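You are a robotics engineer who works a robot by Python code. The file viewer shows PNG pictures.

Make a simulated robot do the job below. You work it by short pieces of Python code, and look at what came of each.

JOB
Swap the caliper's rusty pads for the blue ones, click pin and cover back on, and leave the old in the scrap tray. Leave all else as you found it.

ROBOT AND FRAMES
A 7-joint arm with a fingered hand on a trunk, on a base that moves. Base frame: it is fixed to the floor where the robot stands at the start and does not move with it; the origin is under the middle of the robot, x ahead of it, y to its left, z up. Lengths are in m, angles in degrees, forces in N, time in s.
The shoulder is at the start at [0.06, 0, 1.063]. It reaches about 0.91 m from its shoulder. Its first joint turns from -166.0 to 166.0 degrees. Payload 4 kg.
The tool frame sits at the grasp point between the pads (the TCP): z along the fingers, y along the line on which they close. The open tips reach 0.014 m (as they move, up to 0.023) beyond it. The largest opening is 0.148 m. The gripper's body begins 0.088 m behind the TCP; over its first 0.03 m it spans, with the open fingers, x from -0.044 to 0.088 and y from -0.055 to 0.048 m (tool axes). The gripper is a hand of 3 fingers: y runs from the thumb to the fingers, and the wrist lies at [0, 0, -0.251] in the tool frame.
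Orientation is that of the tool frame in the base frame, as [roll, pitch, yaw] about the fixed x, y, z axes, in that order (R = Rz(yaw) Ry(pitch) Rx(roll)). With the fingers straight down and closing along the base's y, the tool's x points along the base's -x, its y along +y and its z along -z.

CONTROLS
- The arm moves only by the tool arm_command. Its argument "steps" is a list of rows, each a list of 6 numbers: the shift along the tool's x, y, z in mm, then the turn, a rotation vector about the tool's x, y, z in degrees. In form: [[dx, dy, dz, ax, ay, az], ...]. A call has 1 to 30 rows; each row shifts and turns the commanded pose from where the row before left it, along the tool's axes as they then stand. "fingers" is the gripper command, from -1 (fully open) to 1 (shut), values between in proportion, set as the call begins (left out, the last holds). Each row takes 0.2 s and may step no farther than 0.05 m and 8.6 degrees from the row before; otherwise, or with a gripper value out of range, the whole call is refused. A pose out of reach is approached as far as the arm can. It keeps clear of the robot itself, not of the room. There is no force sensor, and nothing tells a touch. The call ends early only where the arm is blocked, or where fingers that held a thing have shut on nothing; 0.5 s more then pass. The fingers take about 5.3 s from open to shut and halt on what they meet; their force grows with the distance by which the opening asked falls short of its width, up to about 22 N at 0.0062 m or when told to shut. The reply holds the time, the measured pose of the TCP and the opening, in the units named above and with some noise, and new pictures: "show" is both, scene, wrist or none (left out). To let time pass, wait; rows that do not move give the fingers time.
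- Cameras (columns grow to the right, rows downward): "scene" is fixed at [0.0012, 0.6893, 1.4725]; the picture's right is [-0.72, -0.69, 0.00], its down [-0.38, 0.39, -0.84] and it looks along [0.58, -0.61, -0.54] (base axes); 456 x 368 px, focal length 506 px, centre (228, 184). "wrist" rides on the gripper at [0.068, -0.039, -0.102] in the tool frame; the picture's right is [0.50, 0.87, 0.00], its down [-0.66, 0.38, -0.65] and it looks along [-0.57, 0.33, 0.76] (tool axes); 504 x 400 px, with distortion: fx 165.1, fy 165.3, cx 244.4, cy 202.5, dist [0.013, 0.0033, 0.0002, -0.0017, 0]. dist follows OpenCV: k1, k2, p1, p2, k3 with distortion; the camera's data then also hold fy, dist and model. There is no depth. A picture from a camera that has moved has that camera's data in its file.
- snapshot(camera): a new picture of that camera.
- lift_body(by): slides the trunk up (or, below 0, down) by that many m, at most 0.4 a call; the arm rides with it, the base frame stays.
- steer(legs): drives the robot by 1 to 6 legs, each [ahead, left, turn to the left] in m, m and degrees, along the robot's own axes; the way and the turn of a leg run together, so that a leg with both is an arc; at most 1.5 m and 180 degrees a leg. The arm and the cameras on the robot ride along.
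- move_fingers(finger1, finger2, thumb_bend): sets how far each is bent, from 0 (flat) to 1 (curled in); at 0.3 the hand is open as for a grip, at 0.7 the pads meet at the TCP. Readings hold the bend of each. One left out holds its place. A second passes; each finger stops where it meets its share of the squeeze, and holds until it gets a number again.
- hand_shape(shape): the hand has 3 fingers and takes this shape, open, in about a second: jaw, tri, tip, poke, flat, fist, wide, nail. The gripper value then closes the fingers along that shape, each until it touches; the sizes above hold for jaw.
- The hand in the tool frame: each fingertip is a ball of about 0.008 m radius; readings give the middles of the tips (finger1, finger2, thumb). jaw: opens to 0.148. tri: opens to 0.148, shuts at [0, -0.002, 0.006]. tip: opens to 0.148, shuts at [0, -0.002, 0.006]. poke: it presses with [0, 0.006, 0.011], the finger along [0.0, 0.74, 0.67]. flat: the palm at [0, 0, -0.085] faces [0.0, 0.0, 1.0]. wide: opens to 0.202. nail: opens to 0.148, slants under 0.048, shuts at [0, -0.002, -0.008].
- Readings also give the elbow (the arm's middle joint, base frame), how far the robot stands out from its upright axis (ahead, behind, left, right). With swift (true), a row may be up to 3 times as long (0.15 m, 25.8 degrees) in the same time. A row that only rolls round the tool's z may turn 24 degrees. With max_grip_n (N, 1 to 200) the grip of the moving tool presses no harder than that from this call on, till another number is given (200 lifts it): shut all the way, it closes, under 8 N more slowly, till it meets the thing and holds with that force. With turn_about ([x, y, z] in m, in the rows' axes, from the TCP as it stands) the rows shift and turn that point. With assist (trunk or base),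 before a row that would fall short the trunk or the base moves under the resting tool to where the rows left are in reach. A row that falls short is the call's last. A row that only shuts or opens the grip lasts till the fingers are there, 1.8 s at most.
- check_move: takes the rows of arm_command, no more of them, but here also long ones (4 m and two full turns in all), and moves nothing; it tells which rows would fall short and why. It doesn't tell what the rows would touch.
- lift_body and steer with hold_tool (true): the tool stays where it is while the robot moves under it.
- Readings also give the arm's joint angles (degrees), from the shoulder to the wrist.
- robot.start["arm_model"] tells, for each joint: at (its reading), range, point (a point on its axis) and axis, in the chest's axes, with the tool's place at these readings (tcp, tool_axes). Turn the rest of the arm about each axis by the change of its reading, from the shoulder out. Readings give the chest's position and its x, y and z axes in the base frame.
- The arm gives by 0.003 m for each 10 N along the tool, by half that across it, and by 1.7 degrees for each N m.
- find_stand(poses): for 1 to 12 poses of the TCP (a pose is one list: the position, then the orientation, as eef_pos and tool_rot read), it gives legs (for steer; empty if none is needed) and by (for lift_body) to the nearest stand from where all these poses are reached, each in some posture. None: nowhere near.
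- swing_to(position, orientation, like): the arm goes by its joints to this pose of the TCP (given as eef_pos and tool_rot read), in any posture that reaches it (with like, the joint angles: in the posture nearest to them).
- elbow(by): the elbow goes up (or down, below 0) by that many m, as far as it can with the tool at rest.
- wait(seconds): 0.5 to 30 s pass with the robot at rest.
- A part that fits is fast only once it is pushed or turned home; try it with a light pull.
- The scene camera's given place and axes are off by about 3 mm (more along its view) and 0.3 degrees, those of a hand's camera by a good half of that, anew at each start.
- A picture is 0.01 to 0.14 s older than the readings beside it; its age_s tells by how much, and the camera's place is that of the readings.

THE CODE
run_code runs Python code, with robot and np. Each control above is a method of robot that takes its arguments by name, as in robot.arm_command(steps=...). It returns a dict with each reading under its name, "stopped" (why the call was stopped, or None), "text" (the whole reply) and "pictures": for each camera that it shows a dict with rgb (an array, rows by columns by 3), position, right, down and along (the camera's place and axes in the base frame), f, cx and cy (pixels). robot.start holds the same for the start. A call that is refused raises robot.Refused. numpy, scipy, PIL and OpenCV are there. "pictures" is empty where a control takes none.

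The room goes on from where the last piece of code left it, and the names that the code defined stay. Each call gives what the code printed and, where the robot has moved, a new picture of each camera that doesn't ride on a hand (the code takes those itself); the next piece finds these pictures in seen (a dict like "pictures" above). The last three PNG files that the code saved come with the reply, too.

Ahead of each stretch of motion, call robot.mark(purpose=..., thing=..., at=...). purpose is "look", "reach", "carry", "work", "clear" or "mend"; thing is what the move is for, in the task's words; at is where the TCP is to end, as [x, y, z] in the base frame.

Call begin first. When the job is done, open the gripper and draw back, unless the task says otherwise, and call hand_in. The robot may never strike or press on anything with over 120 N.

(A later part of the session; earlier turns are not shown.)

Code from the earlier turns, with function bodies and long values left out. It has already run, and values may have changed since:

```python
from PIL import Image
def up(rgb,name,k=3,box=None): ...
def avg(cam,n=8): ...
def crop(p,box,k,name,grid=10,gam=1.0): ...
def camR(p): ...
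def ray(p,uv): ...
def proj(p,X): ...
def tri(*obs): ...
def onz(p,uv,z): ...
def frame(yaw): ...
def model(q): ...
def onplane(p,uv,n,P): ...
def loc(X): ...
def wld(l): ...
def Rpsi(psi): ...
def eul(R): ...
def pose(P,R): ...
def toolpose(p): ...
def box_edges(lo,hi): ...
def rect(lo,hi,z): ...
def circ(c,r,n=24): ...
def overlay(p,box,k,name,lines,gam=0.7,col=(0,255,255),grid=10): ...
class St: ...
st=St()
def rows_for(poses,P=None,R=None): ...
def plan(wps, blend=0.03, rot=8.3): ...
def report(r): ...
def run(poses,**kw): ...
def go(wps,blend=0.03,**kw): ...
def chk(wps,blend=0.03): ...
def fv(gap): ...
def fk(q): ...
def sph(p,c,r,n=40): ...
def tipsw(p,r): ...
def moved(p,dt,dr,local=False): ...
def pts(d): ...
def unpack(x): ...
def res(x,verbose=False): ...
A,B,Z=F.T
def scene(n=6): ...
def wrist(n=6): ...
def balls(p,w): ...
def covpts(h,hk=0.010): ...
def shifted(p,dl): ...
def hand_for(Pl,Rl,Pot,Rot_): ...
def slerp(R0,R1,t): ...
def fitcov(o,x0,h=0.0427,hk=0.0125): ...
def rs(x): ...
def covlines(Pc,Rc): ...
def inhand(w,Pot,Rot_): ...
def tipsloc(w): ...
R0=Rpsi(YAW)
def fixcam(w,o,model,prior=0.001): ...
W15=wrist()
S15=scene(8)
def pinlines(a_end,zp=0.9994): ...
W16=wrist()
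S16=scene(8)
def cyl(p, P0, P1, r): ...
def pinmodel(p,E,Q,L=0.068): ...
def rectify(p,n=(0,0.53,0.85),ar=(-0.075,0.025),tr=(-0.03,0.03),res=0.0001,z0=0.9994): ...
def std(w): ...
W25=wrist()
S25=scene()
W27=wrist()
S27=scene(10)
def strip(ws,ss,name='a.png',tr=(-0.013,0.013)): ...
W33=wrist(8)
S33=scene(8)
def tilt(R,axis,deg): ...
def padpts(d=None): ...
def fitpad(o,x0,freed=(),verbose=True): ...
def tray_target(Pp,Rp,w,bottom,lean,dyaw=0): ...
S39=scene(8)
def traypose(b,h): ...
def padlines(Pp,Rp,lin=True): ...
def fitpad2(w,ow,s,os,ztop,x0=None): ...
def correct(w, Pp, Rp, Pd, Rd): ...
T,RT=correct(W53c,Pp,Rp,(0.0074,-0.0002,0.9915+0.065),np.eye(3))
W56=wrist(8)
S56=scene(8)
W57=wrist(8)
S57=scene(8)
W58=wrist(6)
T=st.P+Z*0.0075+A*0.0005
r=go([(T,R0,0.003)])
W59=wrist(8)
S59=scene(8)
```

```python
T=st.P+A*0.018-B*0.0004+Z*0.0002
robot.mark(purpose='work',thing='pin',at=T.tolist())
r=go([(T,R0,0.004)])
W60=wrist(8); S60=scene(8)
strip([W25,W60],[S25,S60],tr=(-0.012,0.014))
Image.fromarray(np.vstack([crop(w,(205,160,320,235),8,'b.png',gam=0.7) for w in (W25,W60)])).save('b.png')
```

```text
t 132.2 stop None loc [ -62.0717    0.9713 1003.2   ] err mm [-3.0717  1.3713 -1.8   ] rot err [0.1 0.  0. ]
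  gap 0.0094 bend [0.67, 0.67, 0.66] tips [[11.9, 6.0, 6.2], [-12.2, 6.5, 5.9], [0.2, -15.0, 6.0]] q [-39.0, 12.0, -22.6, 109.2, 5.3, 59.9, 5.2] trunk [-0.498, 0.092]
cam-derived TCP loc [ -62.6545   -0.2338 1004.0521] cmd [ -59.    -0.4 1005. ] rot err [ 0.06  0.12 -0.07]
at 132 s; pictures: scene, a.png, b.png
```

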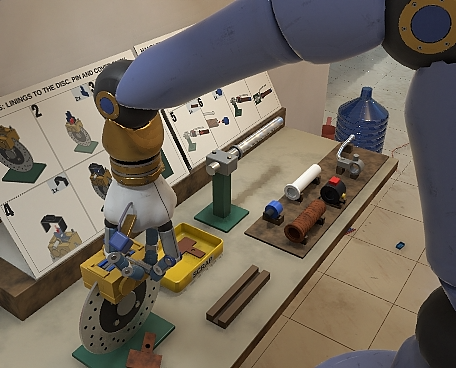

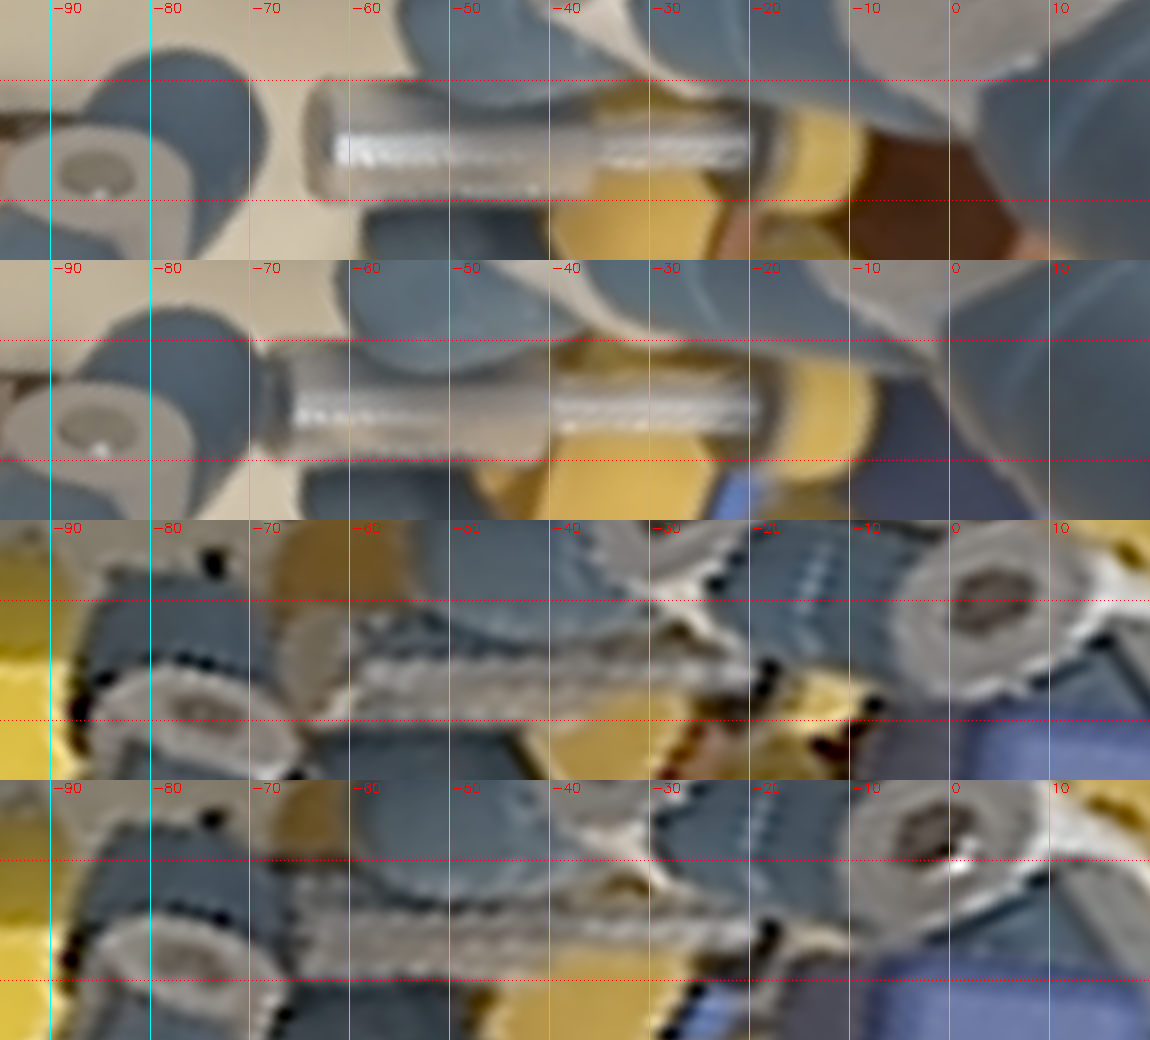

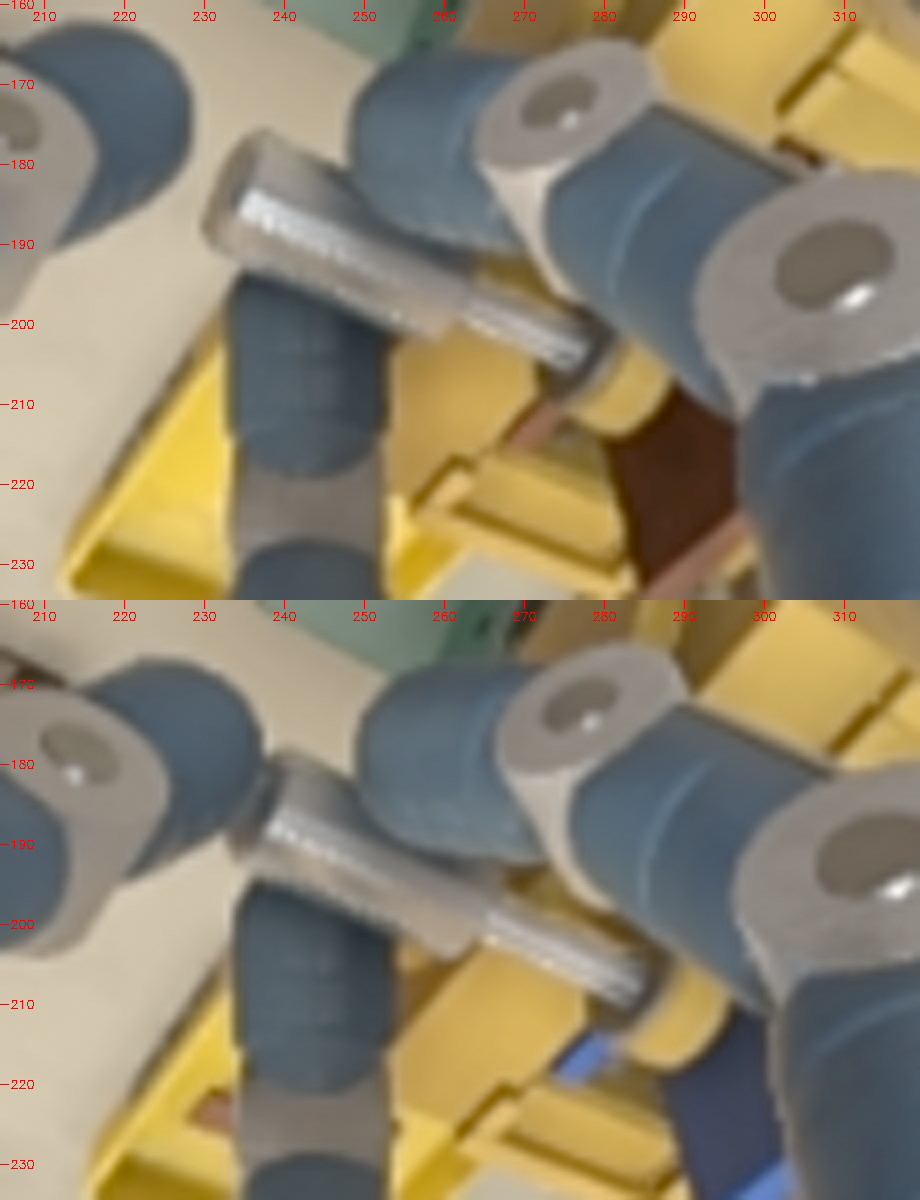

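```python
T=st.P+A*0.014
robot.mark(purpose='work',thing='pin',at=T.tolist())
r=go([(T,R0,0.003)])
W61=wrist(8); S61=scene(8)
strip([W16,W61],[S16,S61],tr=(-0.012,0.014))
crop(W61,(205,140,320,245),8,'b.png',gam=0.7)
```

```text
t 133.8 stop None loc [ -47.9359    0.1482 1005.1   ] err mm [-2.9359  0.5482  0.1   ] rot err [ 0.1 -0.1 -0.1]
  gap 0.0136 bend [0.66, 0.66, 0.66] tips [[12.1, 7.7, 7.8], [-11.3, 8.0, 6.4], [0.3, -16.9, 7.5]] q [-38.1, 14.2, -22.5, 106.3, 6.1, 60.7, 4.3] trunk [-0.498, 0.092]
cam-derived TCP loc [ -48.539     0.9958 1004.6663] cmd [ -45.    -0.4 1005. ] rot err [ 0.03  0.   -0.01]
at 134 s; pictures: scene, a.png, b.png
```

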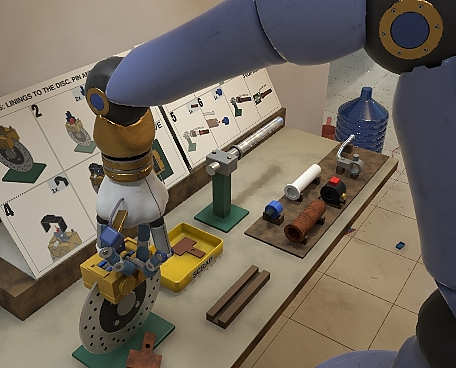

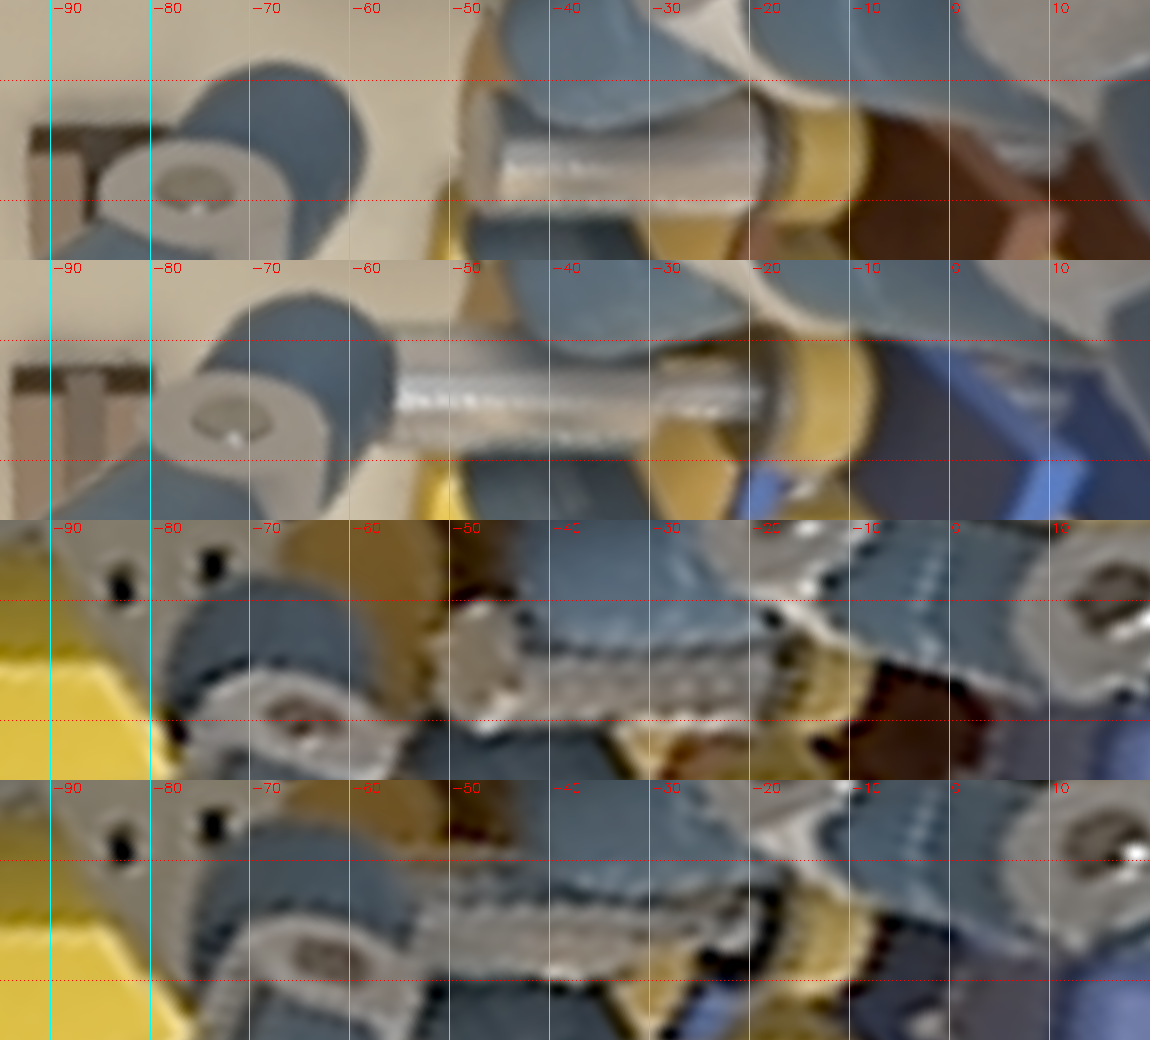

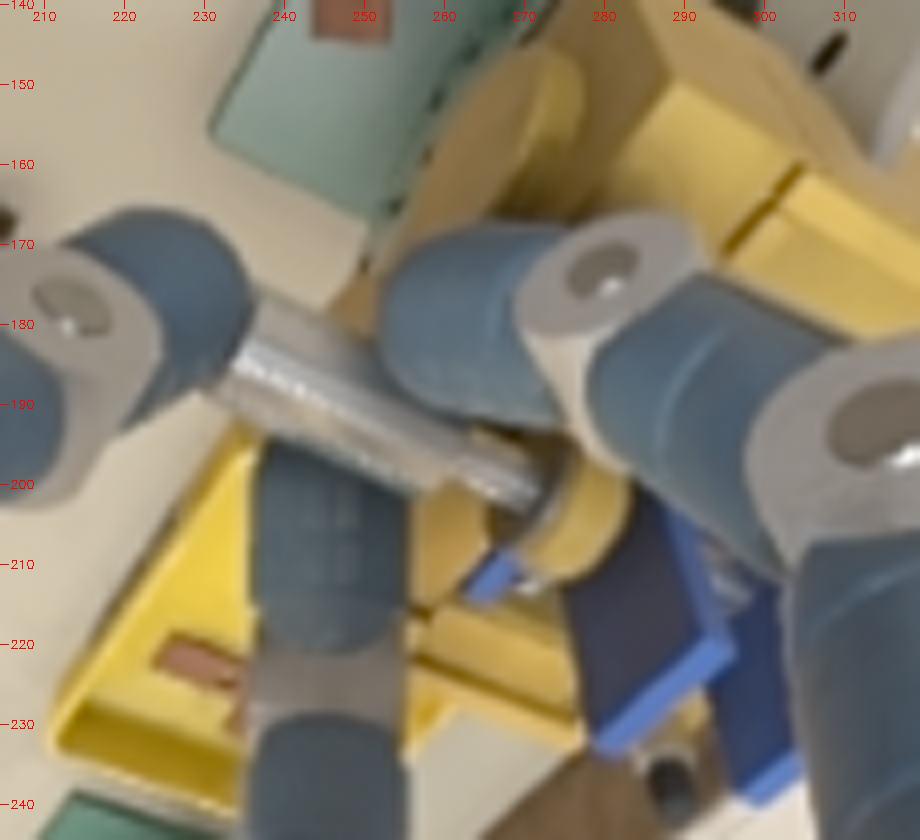

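```python
import inspect
print(loc(st.P), st.R)
print(st.last.keys())
print(st.last['text'])
```

```text
[-0.045  -0.0004  1.005 ] [[-0.1495  0.9888  0.    ]
 [ 0.9888  0.1495  0.    ]
 [ 0.      0.     -1.    ]]
dict_keys(['stopped', 'text', 't', 'eef_pos', 'tool_rot', 'finger_gap', 'shape', 'bend', 'fingertips', 'joint angles', 'elbow', "joints allow a turn about the tool's z of", 'trunk travel left (down, up)', 'robot x, y, heading', 'stands out', 'chest position', 'chest axes', 'pictures'])
t: 133.8
eef_pos: [0.4517, 0.3859, 1.0051]
tool_rot: [179.9, -0.1, 98.5]
finger_gap: 0.0136
shape: fingers
bend: [0.66, 0.66, 0.66]
fingertips: [[0.0121, 0.0077, 0.0078], [-0.0113, 0.008, 0.0064], [0.0003, -0.0169, 0.0075]]
joint angles: [-38.1, 14.2, -22.5, 106.3, 6.1, 60.7, 4.3]
elbow: [0.1635, 0.3164, 1.3813]
joints allow a turn about the tool's z of: [220.0, -180.0]
trunk travel left (down, up): [-0.498, 0.092]
robot x, y, heading: [0.0058, 0.256, -0.5]
stands out: [0.5, 0.285, 0.335, 0.292]
chest position: [-0.0008, 0.2572, 1.0634]
chest axes: [[1.0, -0.0065, 0.0005], [0.0065, 1.0, 0.0001], [-0.0005, -0.0001, 1.0]]
at 134 s; pictures: none, as the robot has not moved
```

```python
W60=wrist(6); S60=scene(6)
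crop(W60,(0,0,504,400),2,'b.png',grid=50,gam=0.7)
crop(S60,(0,0,456,368),2,'c.png',grid=50,gam=0.7)
strip([W15,W60],[S15,S60])
```

```text
cam-derived TCP loc [ -48.539     0.9958 1004.6663] cmd [ -45.    -0.4 1005. ] rot err [ 0.03  0.   -0.01]
at 134 s; pictures: b.png, c.png, a.png
```

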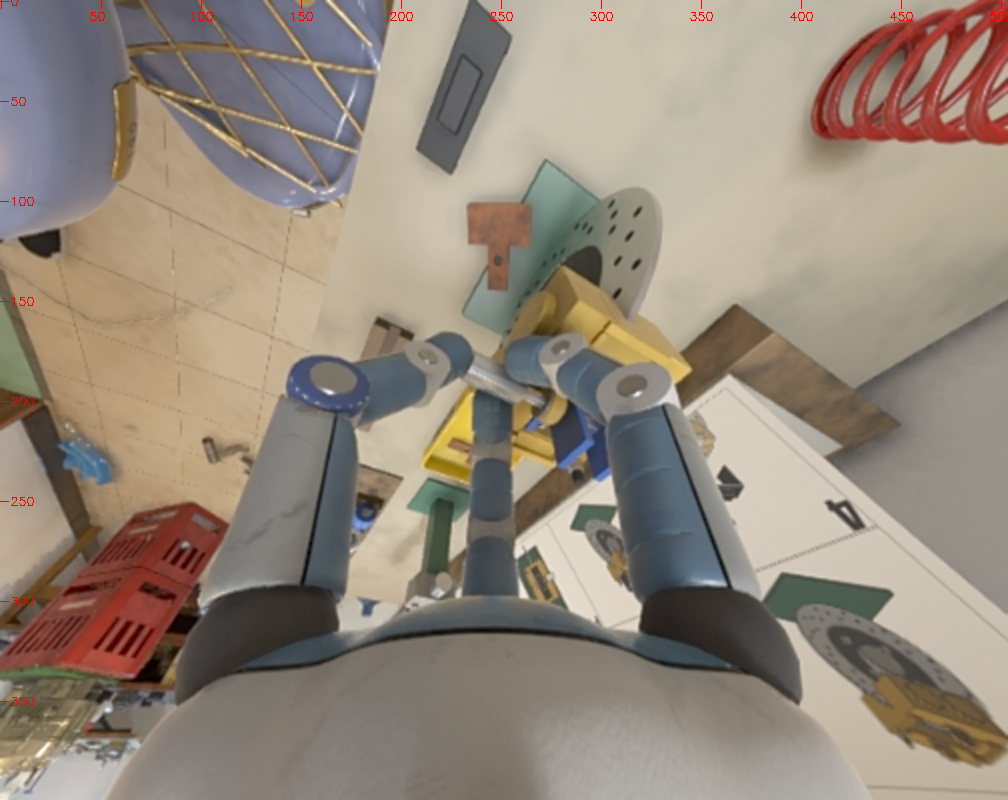

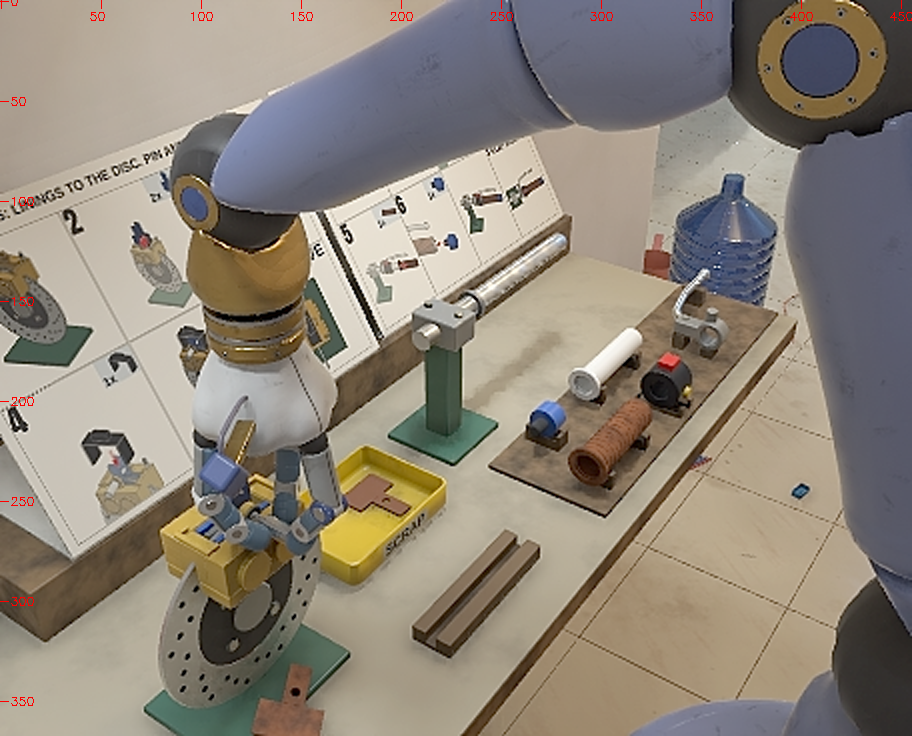

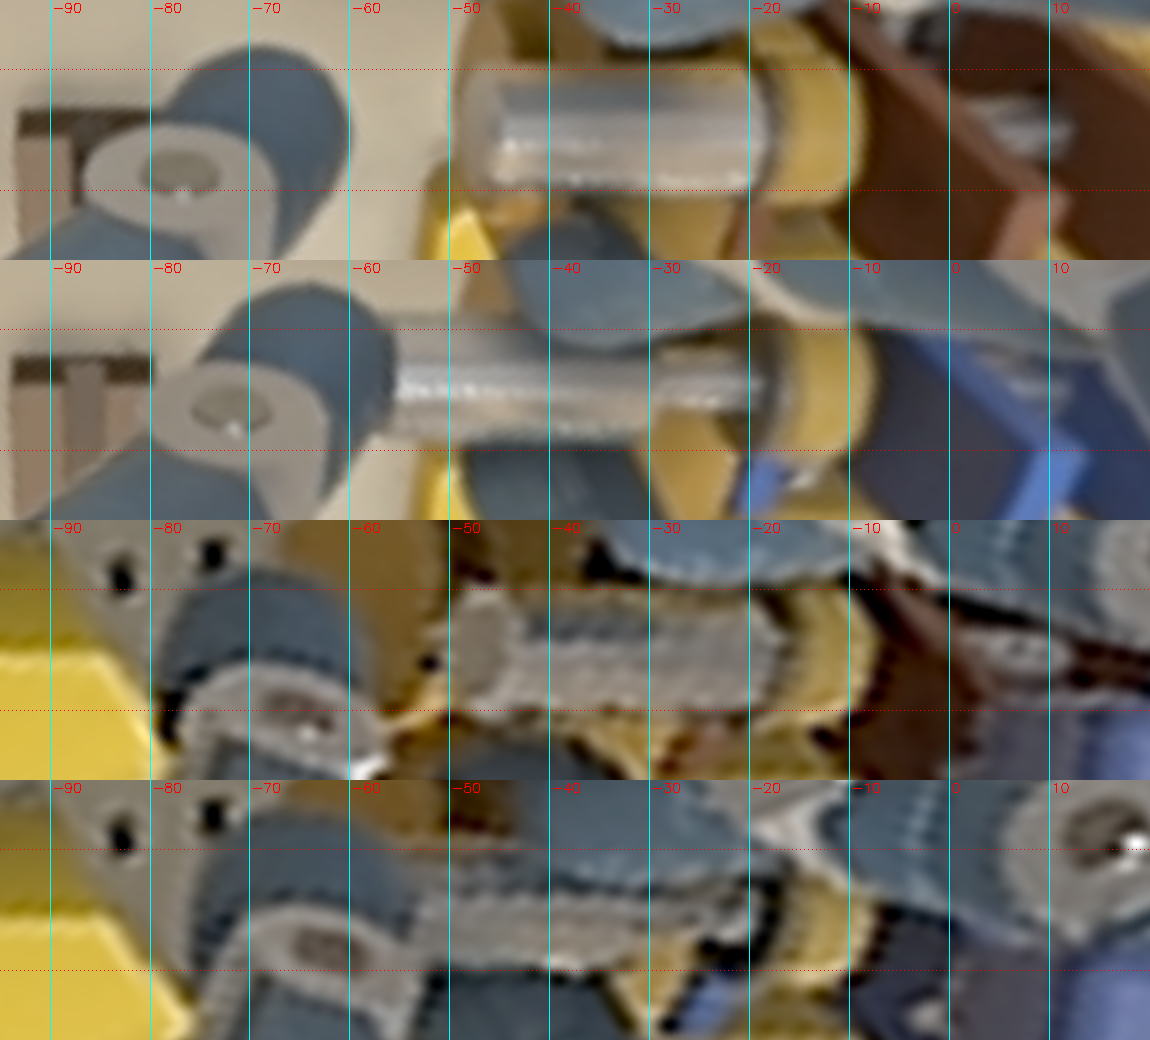

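```python
robot.mark(purpose='work',thing='pin',at=list(wld([-0.034,-0.001,1.006])))
r=robot.move_fingers(finger1=0.63,finger2=0.63); st.last=r; report(r)
W61=wrist(6); S61=scene(6)
strip([W15,W60,W61],[S60,S61])
```

```text
t 135.1 stop None loc [ -48.4635    1.3405 1004.4   ] err mm [-3.4635  1.7405 -0.6   ] rot err [ 0.1 -0.1 -0. ]
  gap 0.015 bend [0.63, 0.63, 0.67] tips [[15.9, 10.8, 7.0], [-16.9, 10.9, 7.2], [-0.3, -15.3, 6.5]] q [-38.1, 14.3, -22.4, 106.2, 6.2, 60.7, 4.3] trunk [-0.498, 0.092]
cam-derived TCP loc [ -48.5697    0.9313 1005.1097] cmd [ -45.    -0.4 1005. ] rot err [-0.04  0.05 -0.06]
at 135 s; pictures: scene, a.png
```

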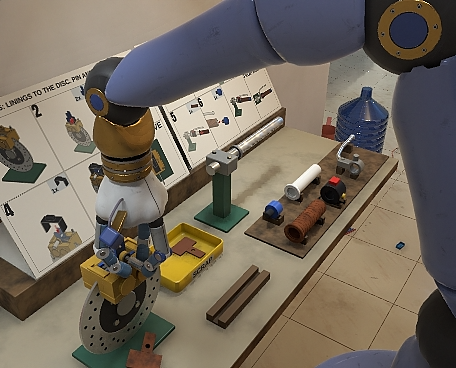

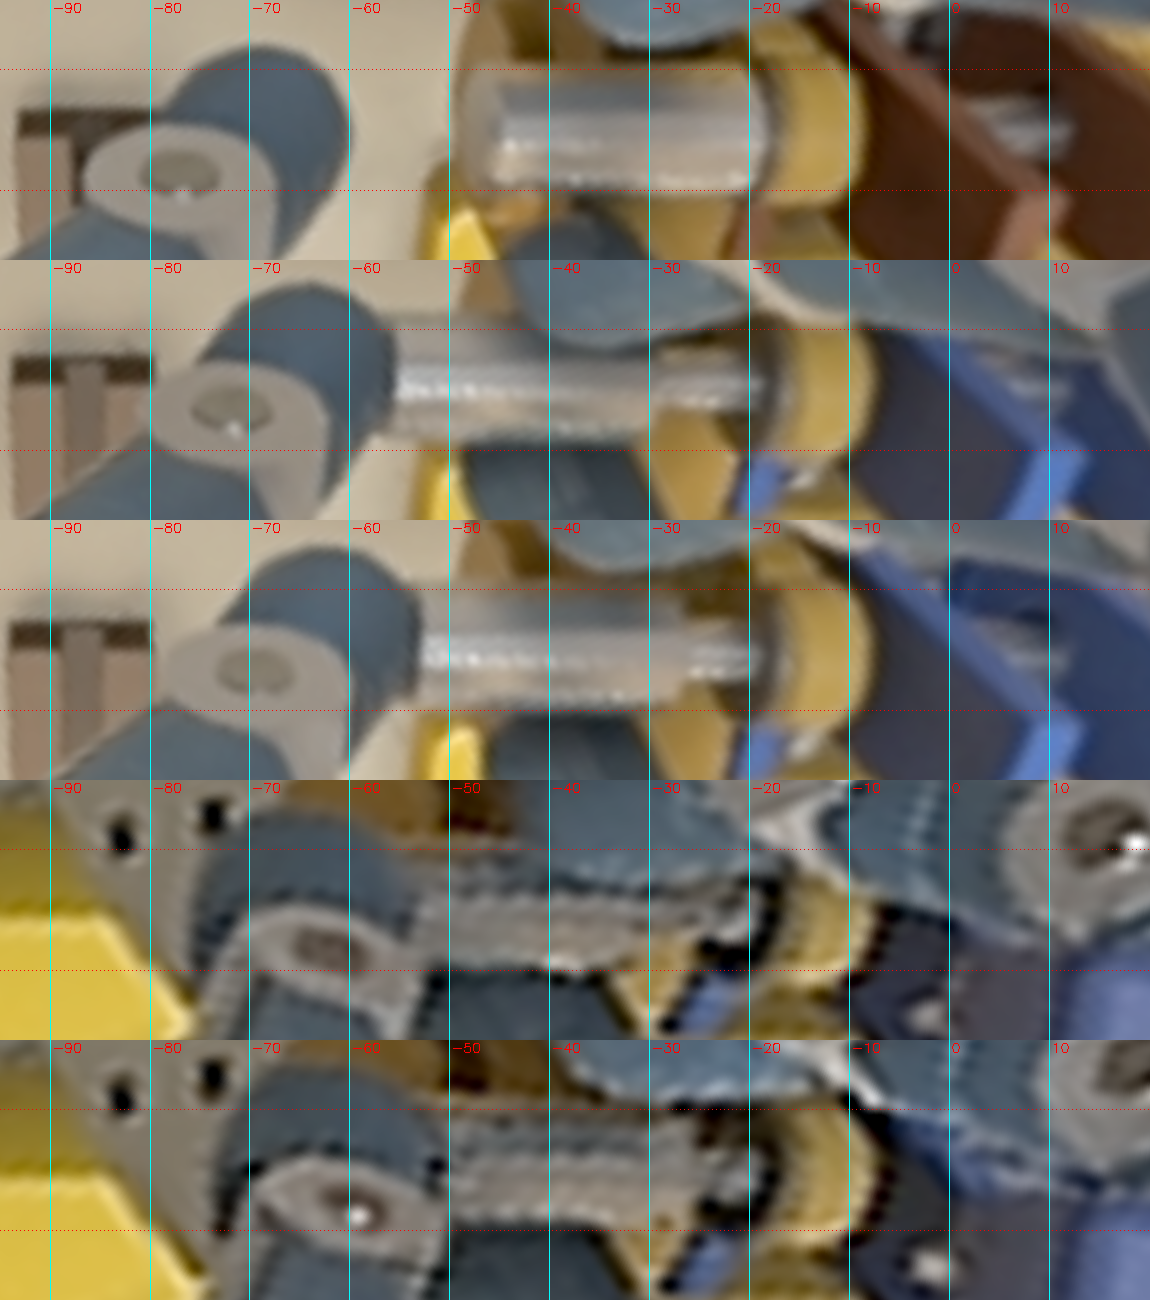

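```python
r=go([(wld([-0.038,-0.0012,1.0062]),R0,0.002)])
W62=wrist(6); S62=scene(6)
strip([W15,W61,W62],[S15,S62])
```

```text
t 136.6 stop None loc [ -42.1413   -0.3236 1005.3   ] err mm [-4.1413  0.8764 -0.9   ] rot err [ 0.1 -0.1 -0.1]
  gap 0.0152 bend [0.64, 0.63, 0.66] tips [[14.9, 9.5, 7.6], [-16.9, 10.9, 7.2], [-0.6, -16.1, 5.7]] q [-37.4, 15.2, -22.4, 104.9, 6.6, 61.3, 3.7] trunk [-0.498, 0.092]
cam-derived TCP loc [ -42.4059   -1.4342 1004.7631] cmd [ -38.    -1.2 1006.2] rot err [0.07 0.08 0.05]
at 137 s; pictures: scene, a.png
```

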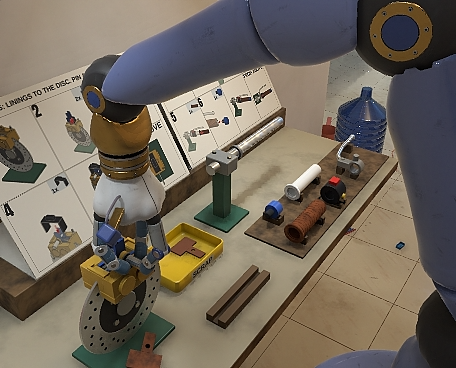

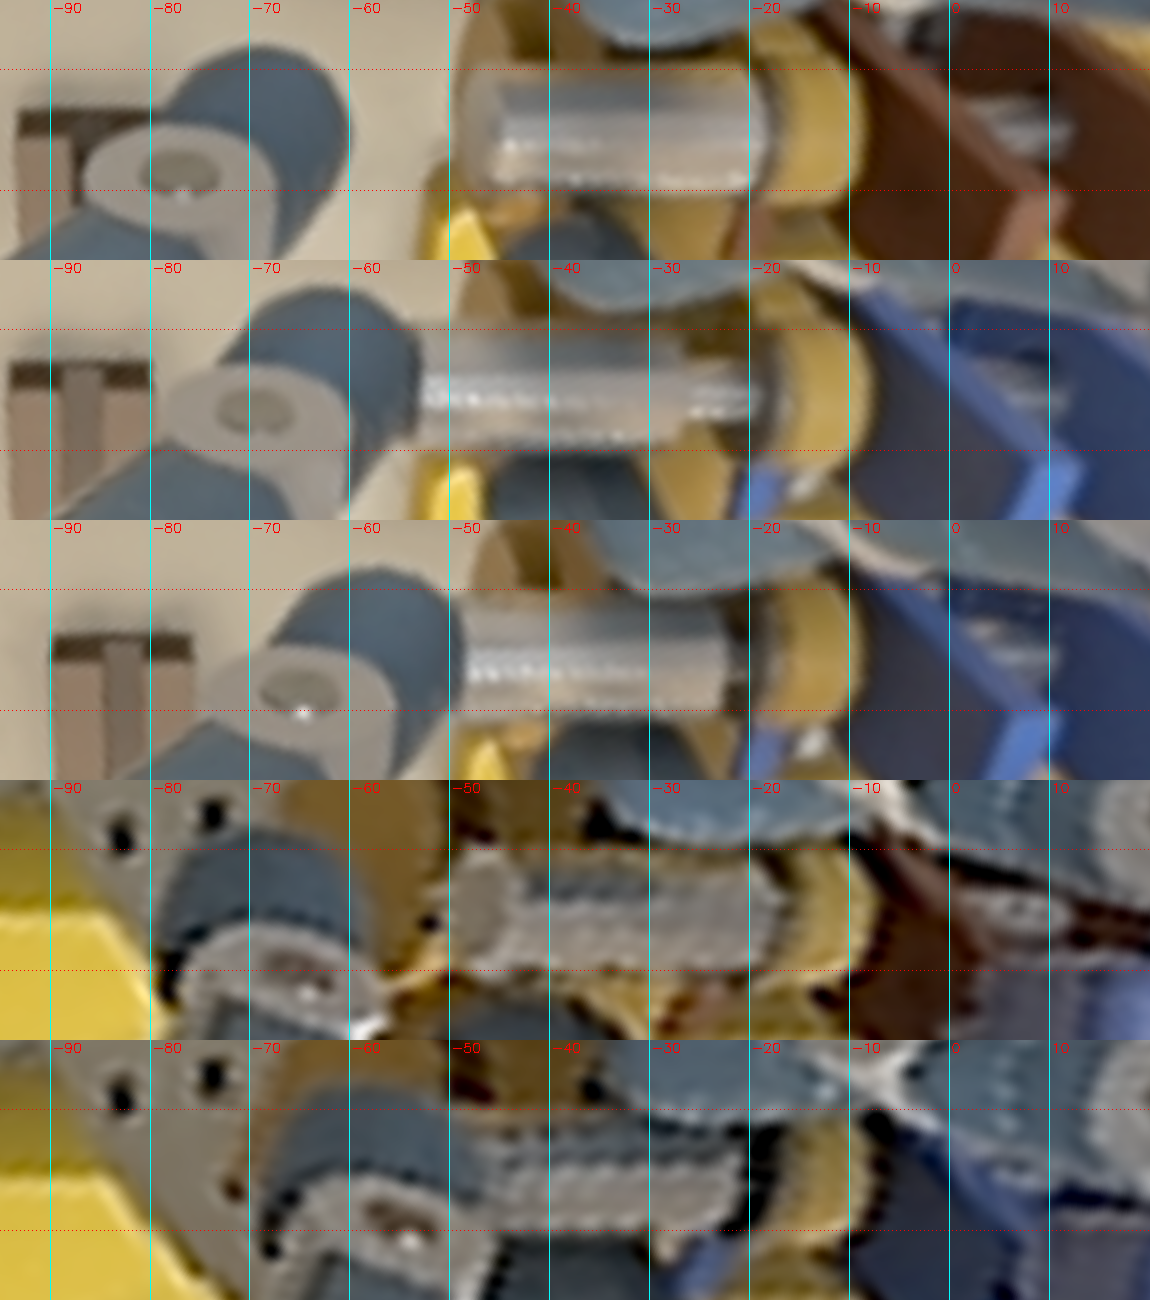

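```python
r=go([(wld([-0.032,-0.0008,1.0066]),R0,0.002)])
W63=wrist(6); S63=scene(6)
strip([W15,W62,W63],[S15,S63])
```

```text
t 138.1 stop None loc [ -35.6545   -0.9001 1006.2   ] err mm [-3.6545 -0.1001 -0.4   ] rot err [ 0.1 -0.  -0.1]
  gap 0.0179 bend [0.64, 0.63, 0.65] tips [[14.9, 9.5, 7.6], [-16.9, 10.9, 7.2], [0.6, -19.5, 6.2]] q [-39.7, 16.6, -25.6, 103.2, 8.1, 62.1, 2.3] trunk [-0.498, 0.092]
cam-derived TCP loc [ -36.7717   -0.6544 1006.2035] cmd [ -32.    -0.8 1006.6] rot err [ 0.15  0.18 -0.18]
at 138 s; pictures: scene, a.png
```

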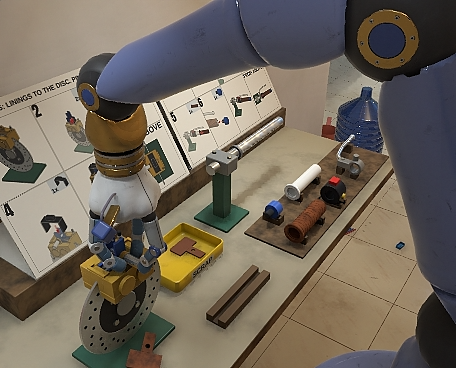

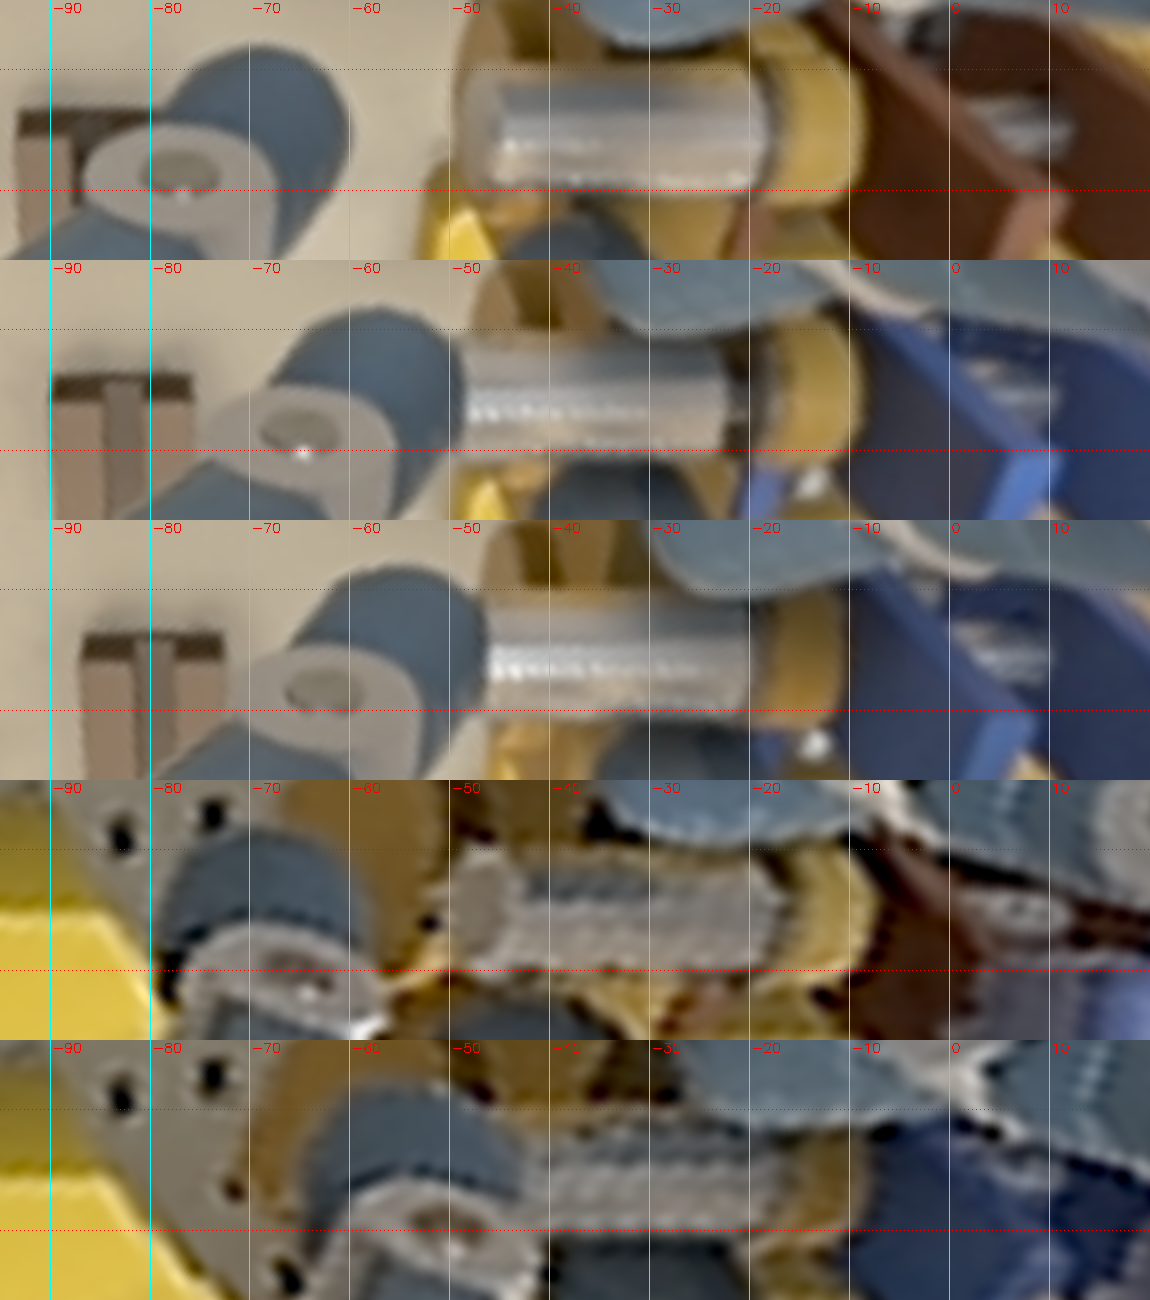

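```python
r=go([(wld([-0.030,-0.0006,1.0066]),R0,0.001)])
W64=wrist(4); S64=scene(4)
r=go([(wld([-0.042,-0.0004,1.0060]),R0,0.005)])
W65=wrist(8); S65=scene(8)
strip([W15,W64,W65],[S15,S65])
```

```text
t 139.4 stop None loc [ -36.7364   -0.0285 1005.4   ] err mm [-6.7364  0.5715 -1.2   ] rot err [0.1 0.3 0. ]
  gap 0.0163 bend [0.64, 0.63, 0.66] tips [[14.9, 9.5, 7.6], [-16.9, 10.9, 7.2], [-0.4, -17.2, 7.0]] q [-39.7, 16.6, -25.6, 103.3, 8.1, 62.2, 2.2] trunk [-0.498, 0.092]
cam-derived TCP loc [ -37.8482   -0.5192 1007.027 ] cmd [ -30.    -0.6 1006.6] rot err [ 0.09  0.24 -0.07]
t 140.7 stop None loc [ -43.6992   -0.5937 1004.9   ] err mm [-1.6992 -0.1937 -1.1   ] rot err [-0.  -0.2  0. ]
  gap 0.0142 bend [0.63, 0.63, 0.67] tips [[15.8, 10.0, 8.6], [-16.9, 10.9, 7.2], [0.0, -14.4, 5.8]] q [-40.4, 14.9, -25.6, 105.4, 7.3, 61.1, 3.0] trunk [-0.498, 0.092]
cam-derived TCP loc [ -43.8364   -0.951  1005.875 ] cmd [ -42.    -0.4 1006. ] rot err [ 0.08 -0.1   0.06]
at 141 s; pictures: scene, a.png
```

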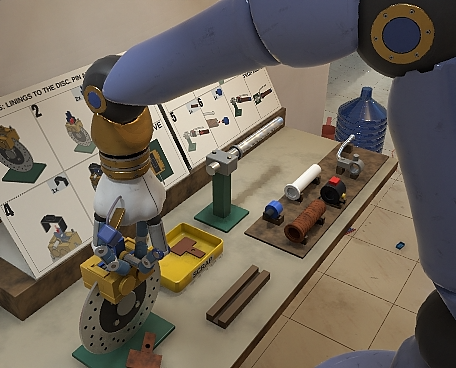

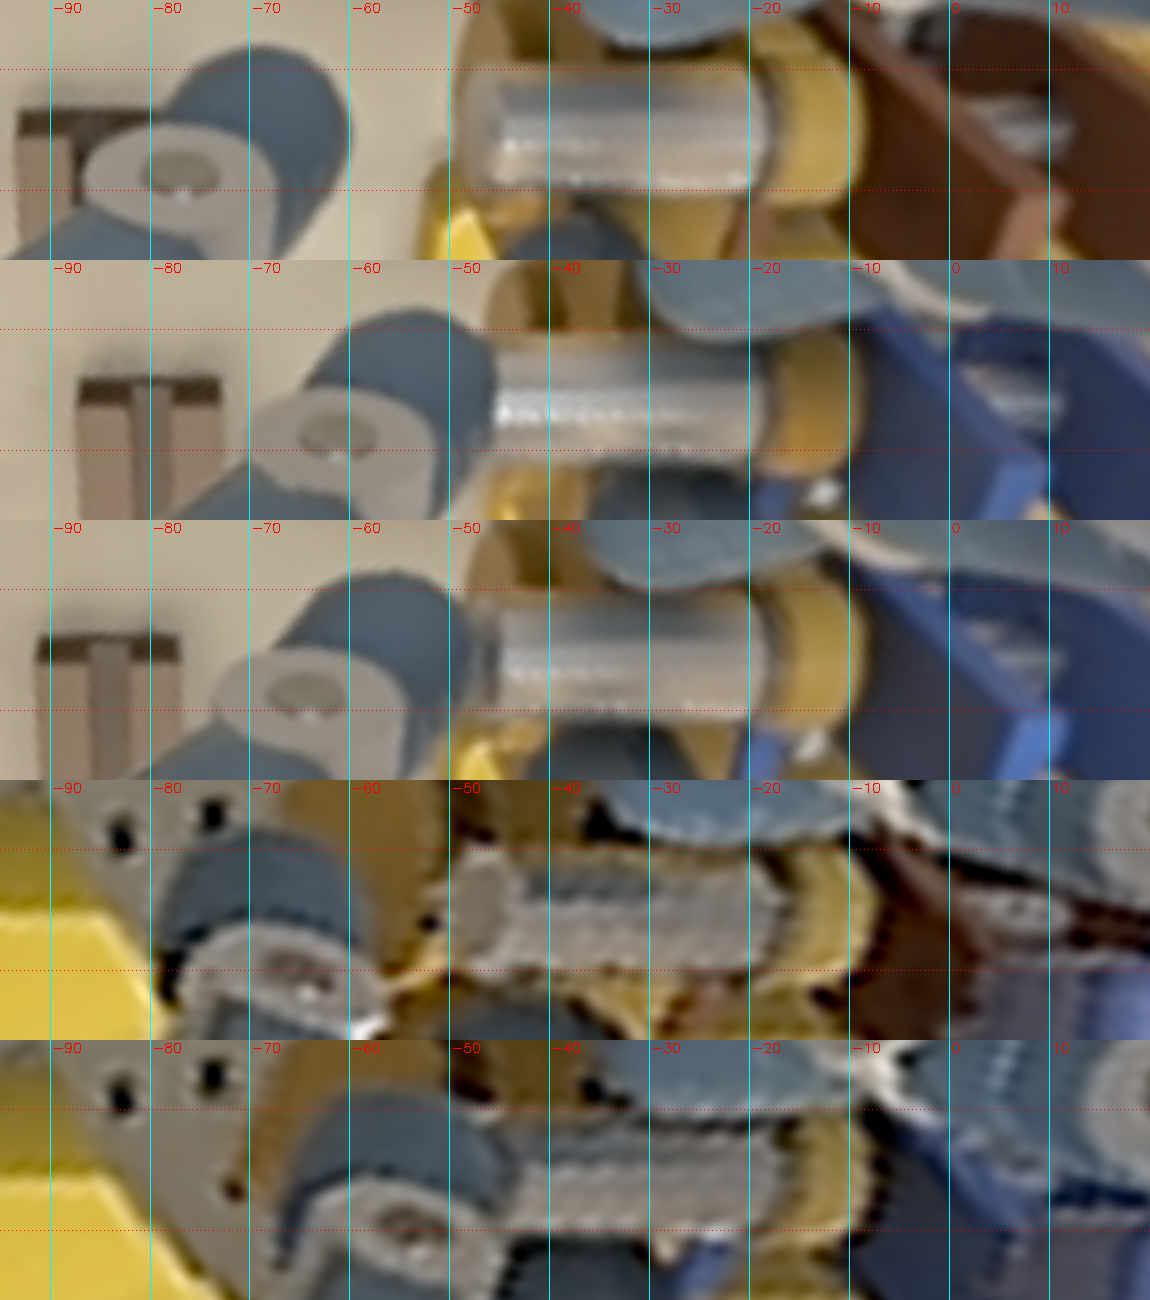

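```python
robot.mark(purpose='work',thing='pin',at=list(wld([-0.046,-0.0004,1.006])))
r=robot.move_fingers(finger1=0.669,finger2=0.669); st.last=r; report(r)
W66=wrist(4)
r=go([(wld([-0.046,-0.0004,1.0060]),R0,0.002)])
W67=wrist(6); S67=scene(6)
strip([W65,W66,W67],[S65,S67])
```

```text
t 142.0 stop None loc [ -43.882    -0.4649 1004.6   ] err mm [-1.882  -0.0649 -1.4   ] rot err [-0.  -0.1  0. ]
  gap 0.0107 bend [0.67, 0.65, 0.66] tips [[13.2, 6.9, 4.9], [-13.3, 7.9, 6.1], [-0.3, -16.2, 6.6]] q [-40.4, 14.9, -25.6, 105.4, 7.3, 61.1, 3.0] trunk [-0.498, 0.092]
cam-derived TCP loc [ -44.0395   -0.7435 1005.6268] cmd [ -42.    -0.4 1006. ] rot err [ 0.09 -0.05  0.03]
t 143.3 stop None loc [ -46.0664    0.4723 1004.8   ] err mm [-0.0664  0.8723 -1.2   ] rot err [-0.  -0.1 -0.1]
  gap 0.0115 bend [0.66, 0.67, 0.66] tips [[15.4, 6.7, 4.3], [-13.0, 7.2, 5.4], [-0.6, -14.8, 6.0]] q [-40.6, 14.4, -25.6, 106.1, 7.0, 60.9, 3.5] trunk [-0.498, 0.092]
cam-derived TCP loc [ -47.5009   -0.3214 1005.386 ] cmd [ -46.    -0.4 1006. ] rot err [ 0.1  -0.    0.02]
at 143 s; pictures: scene, a.png
```

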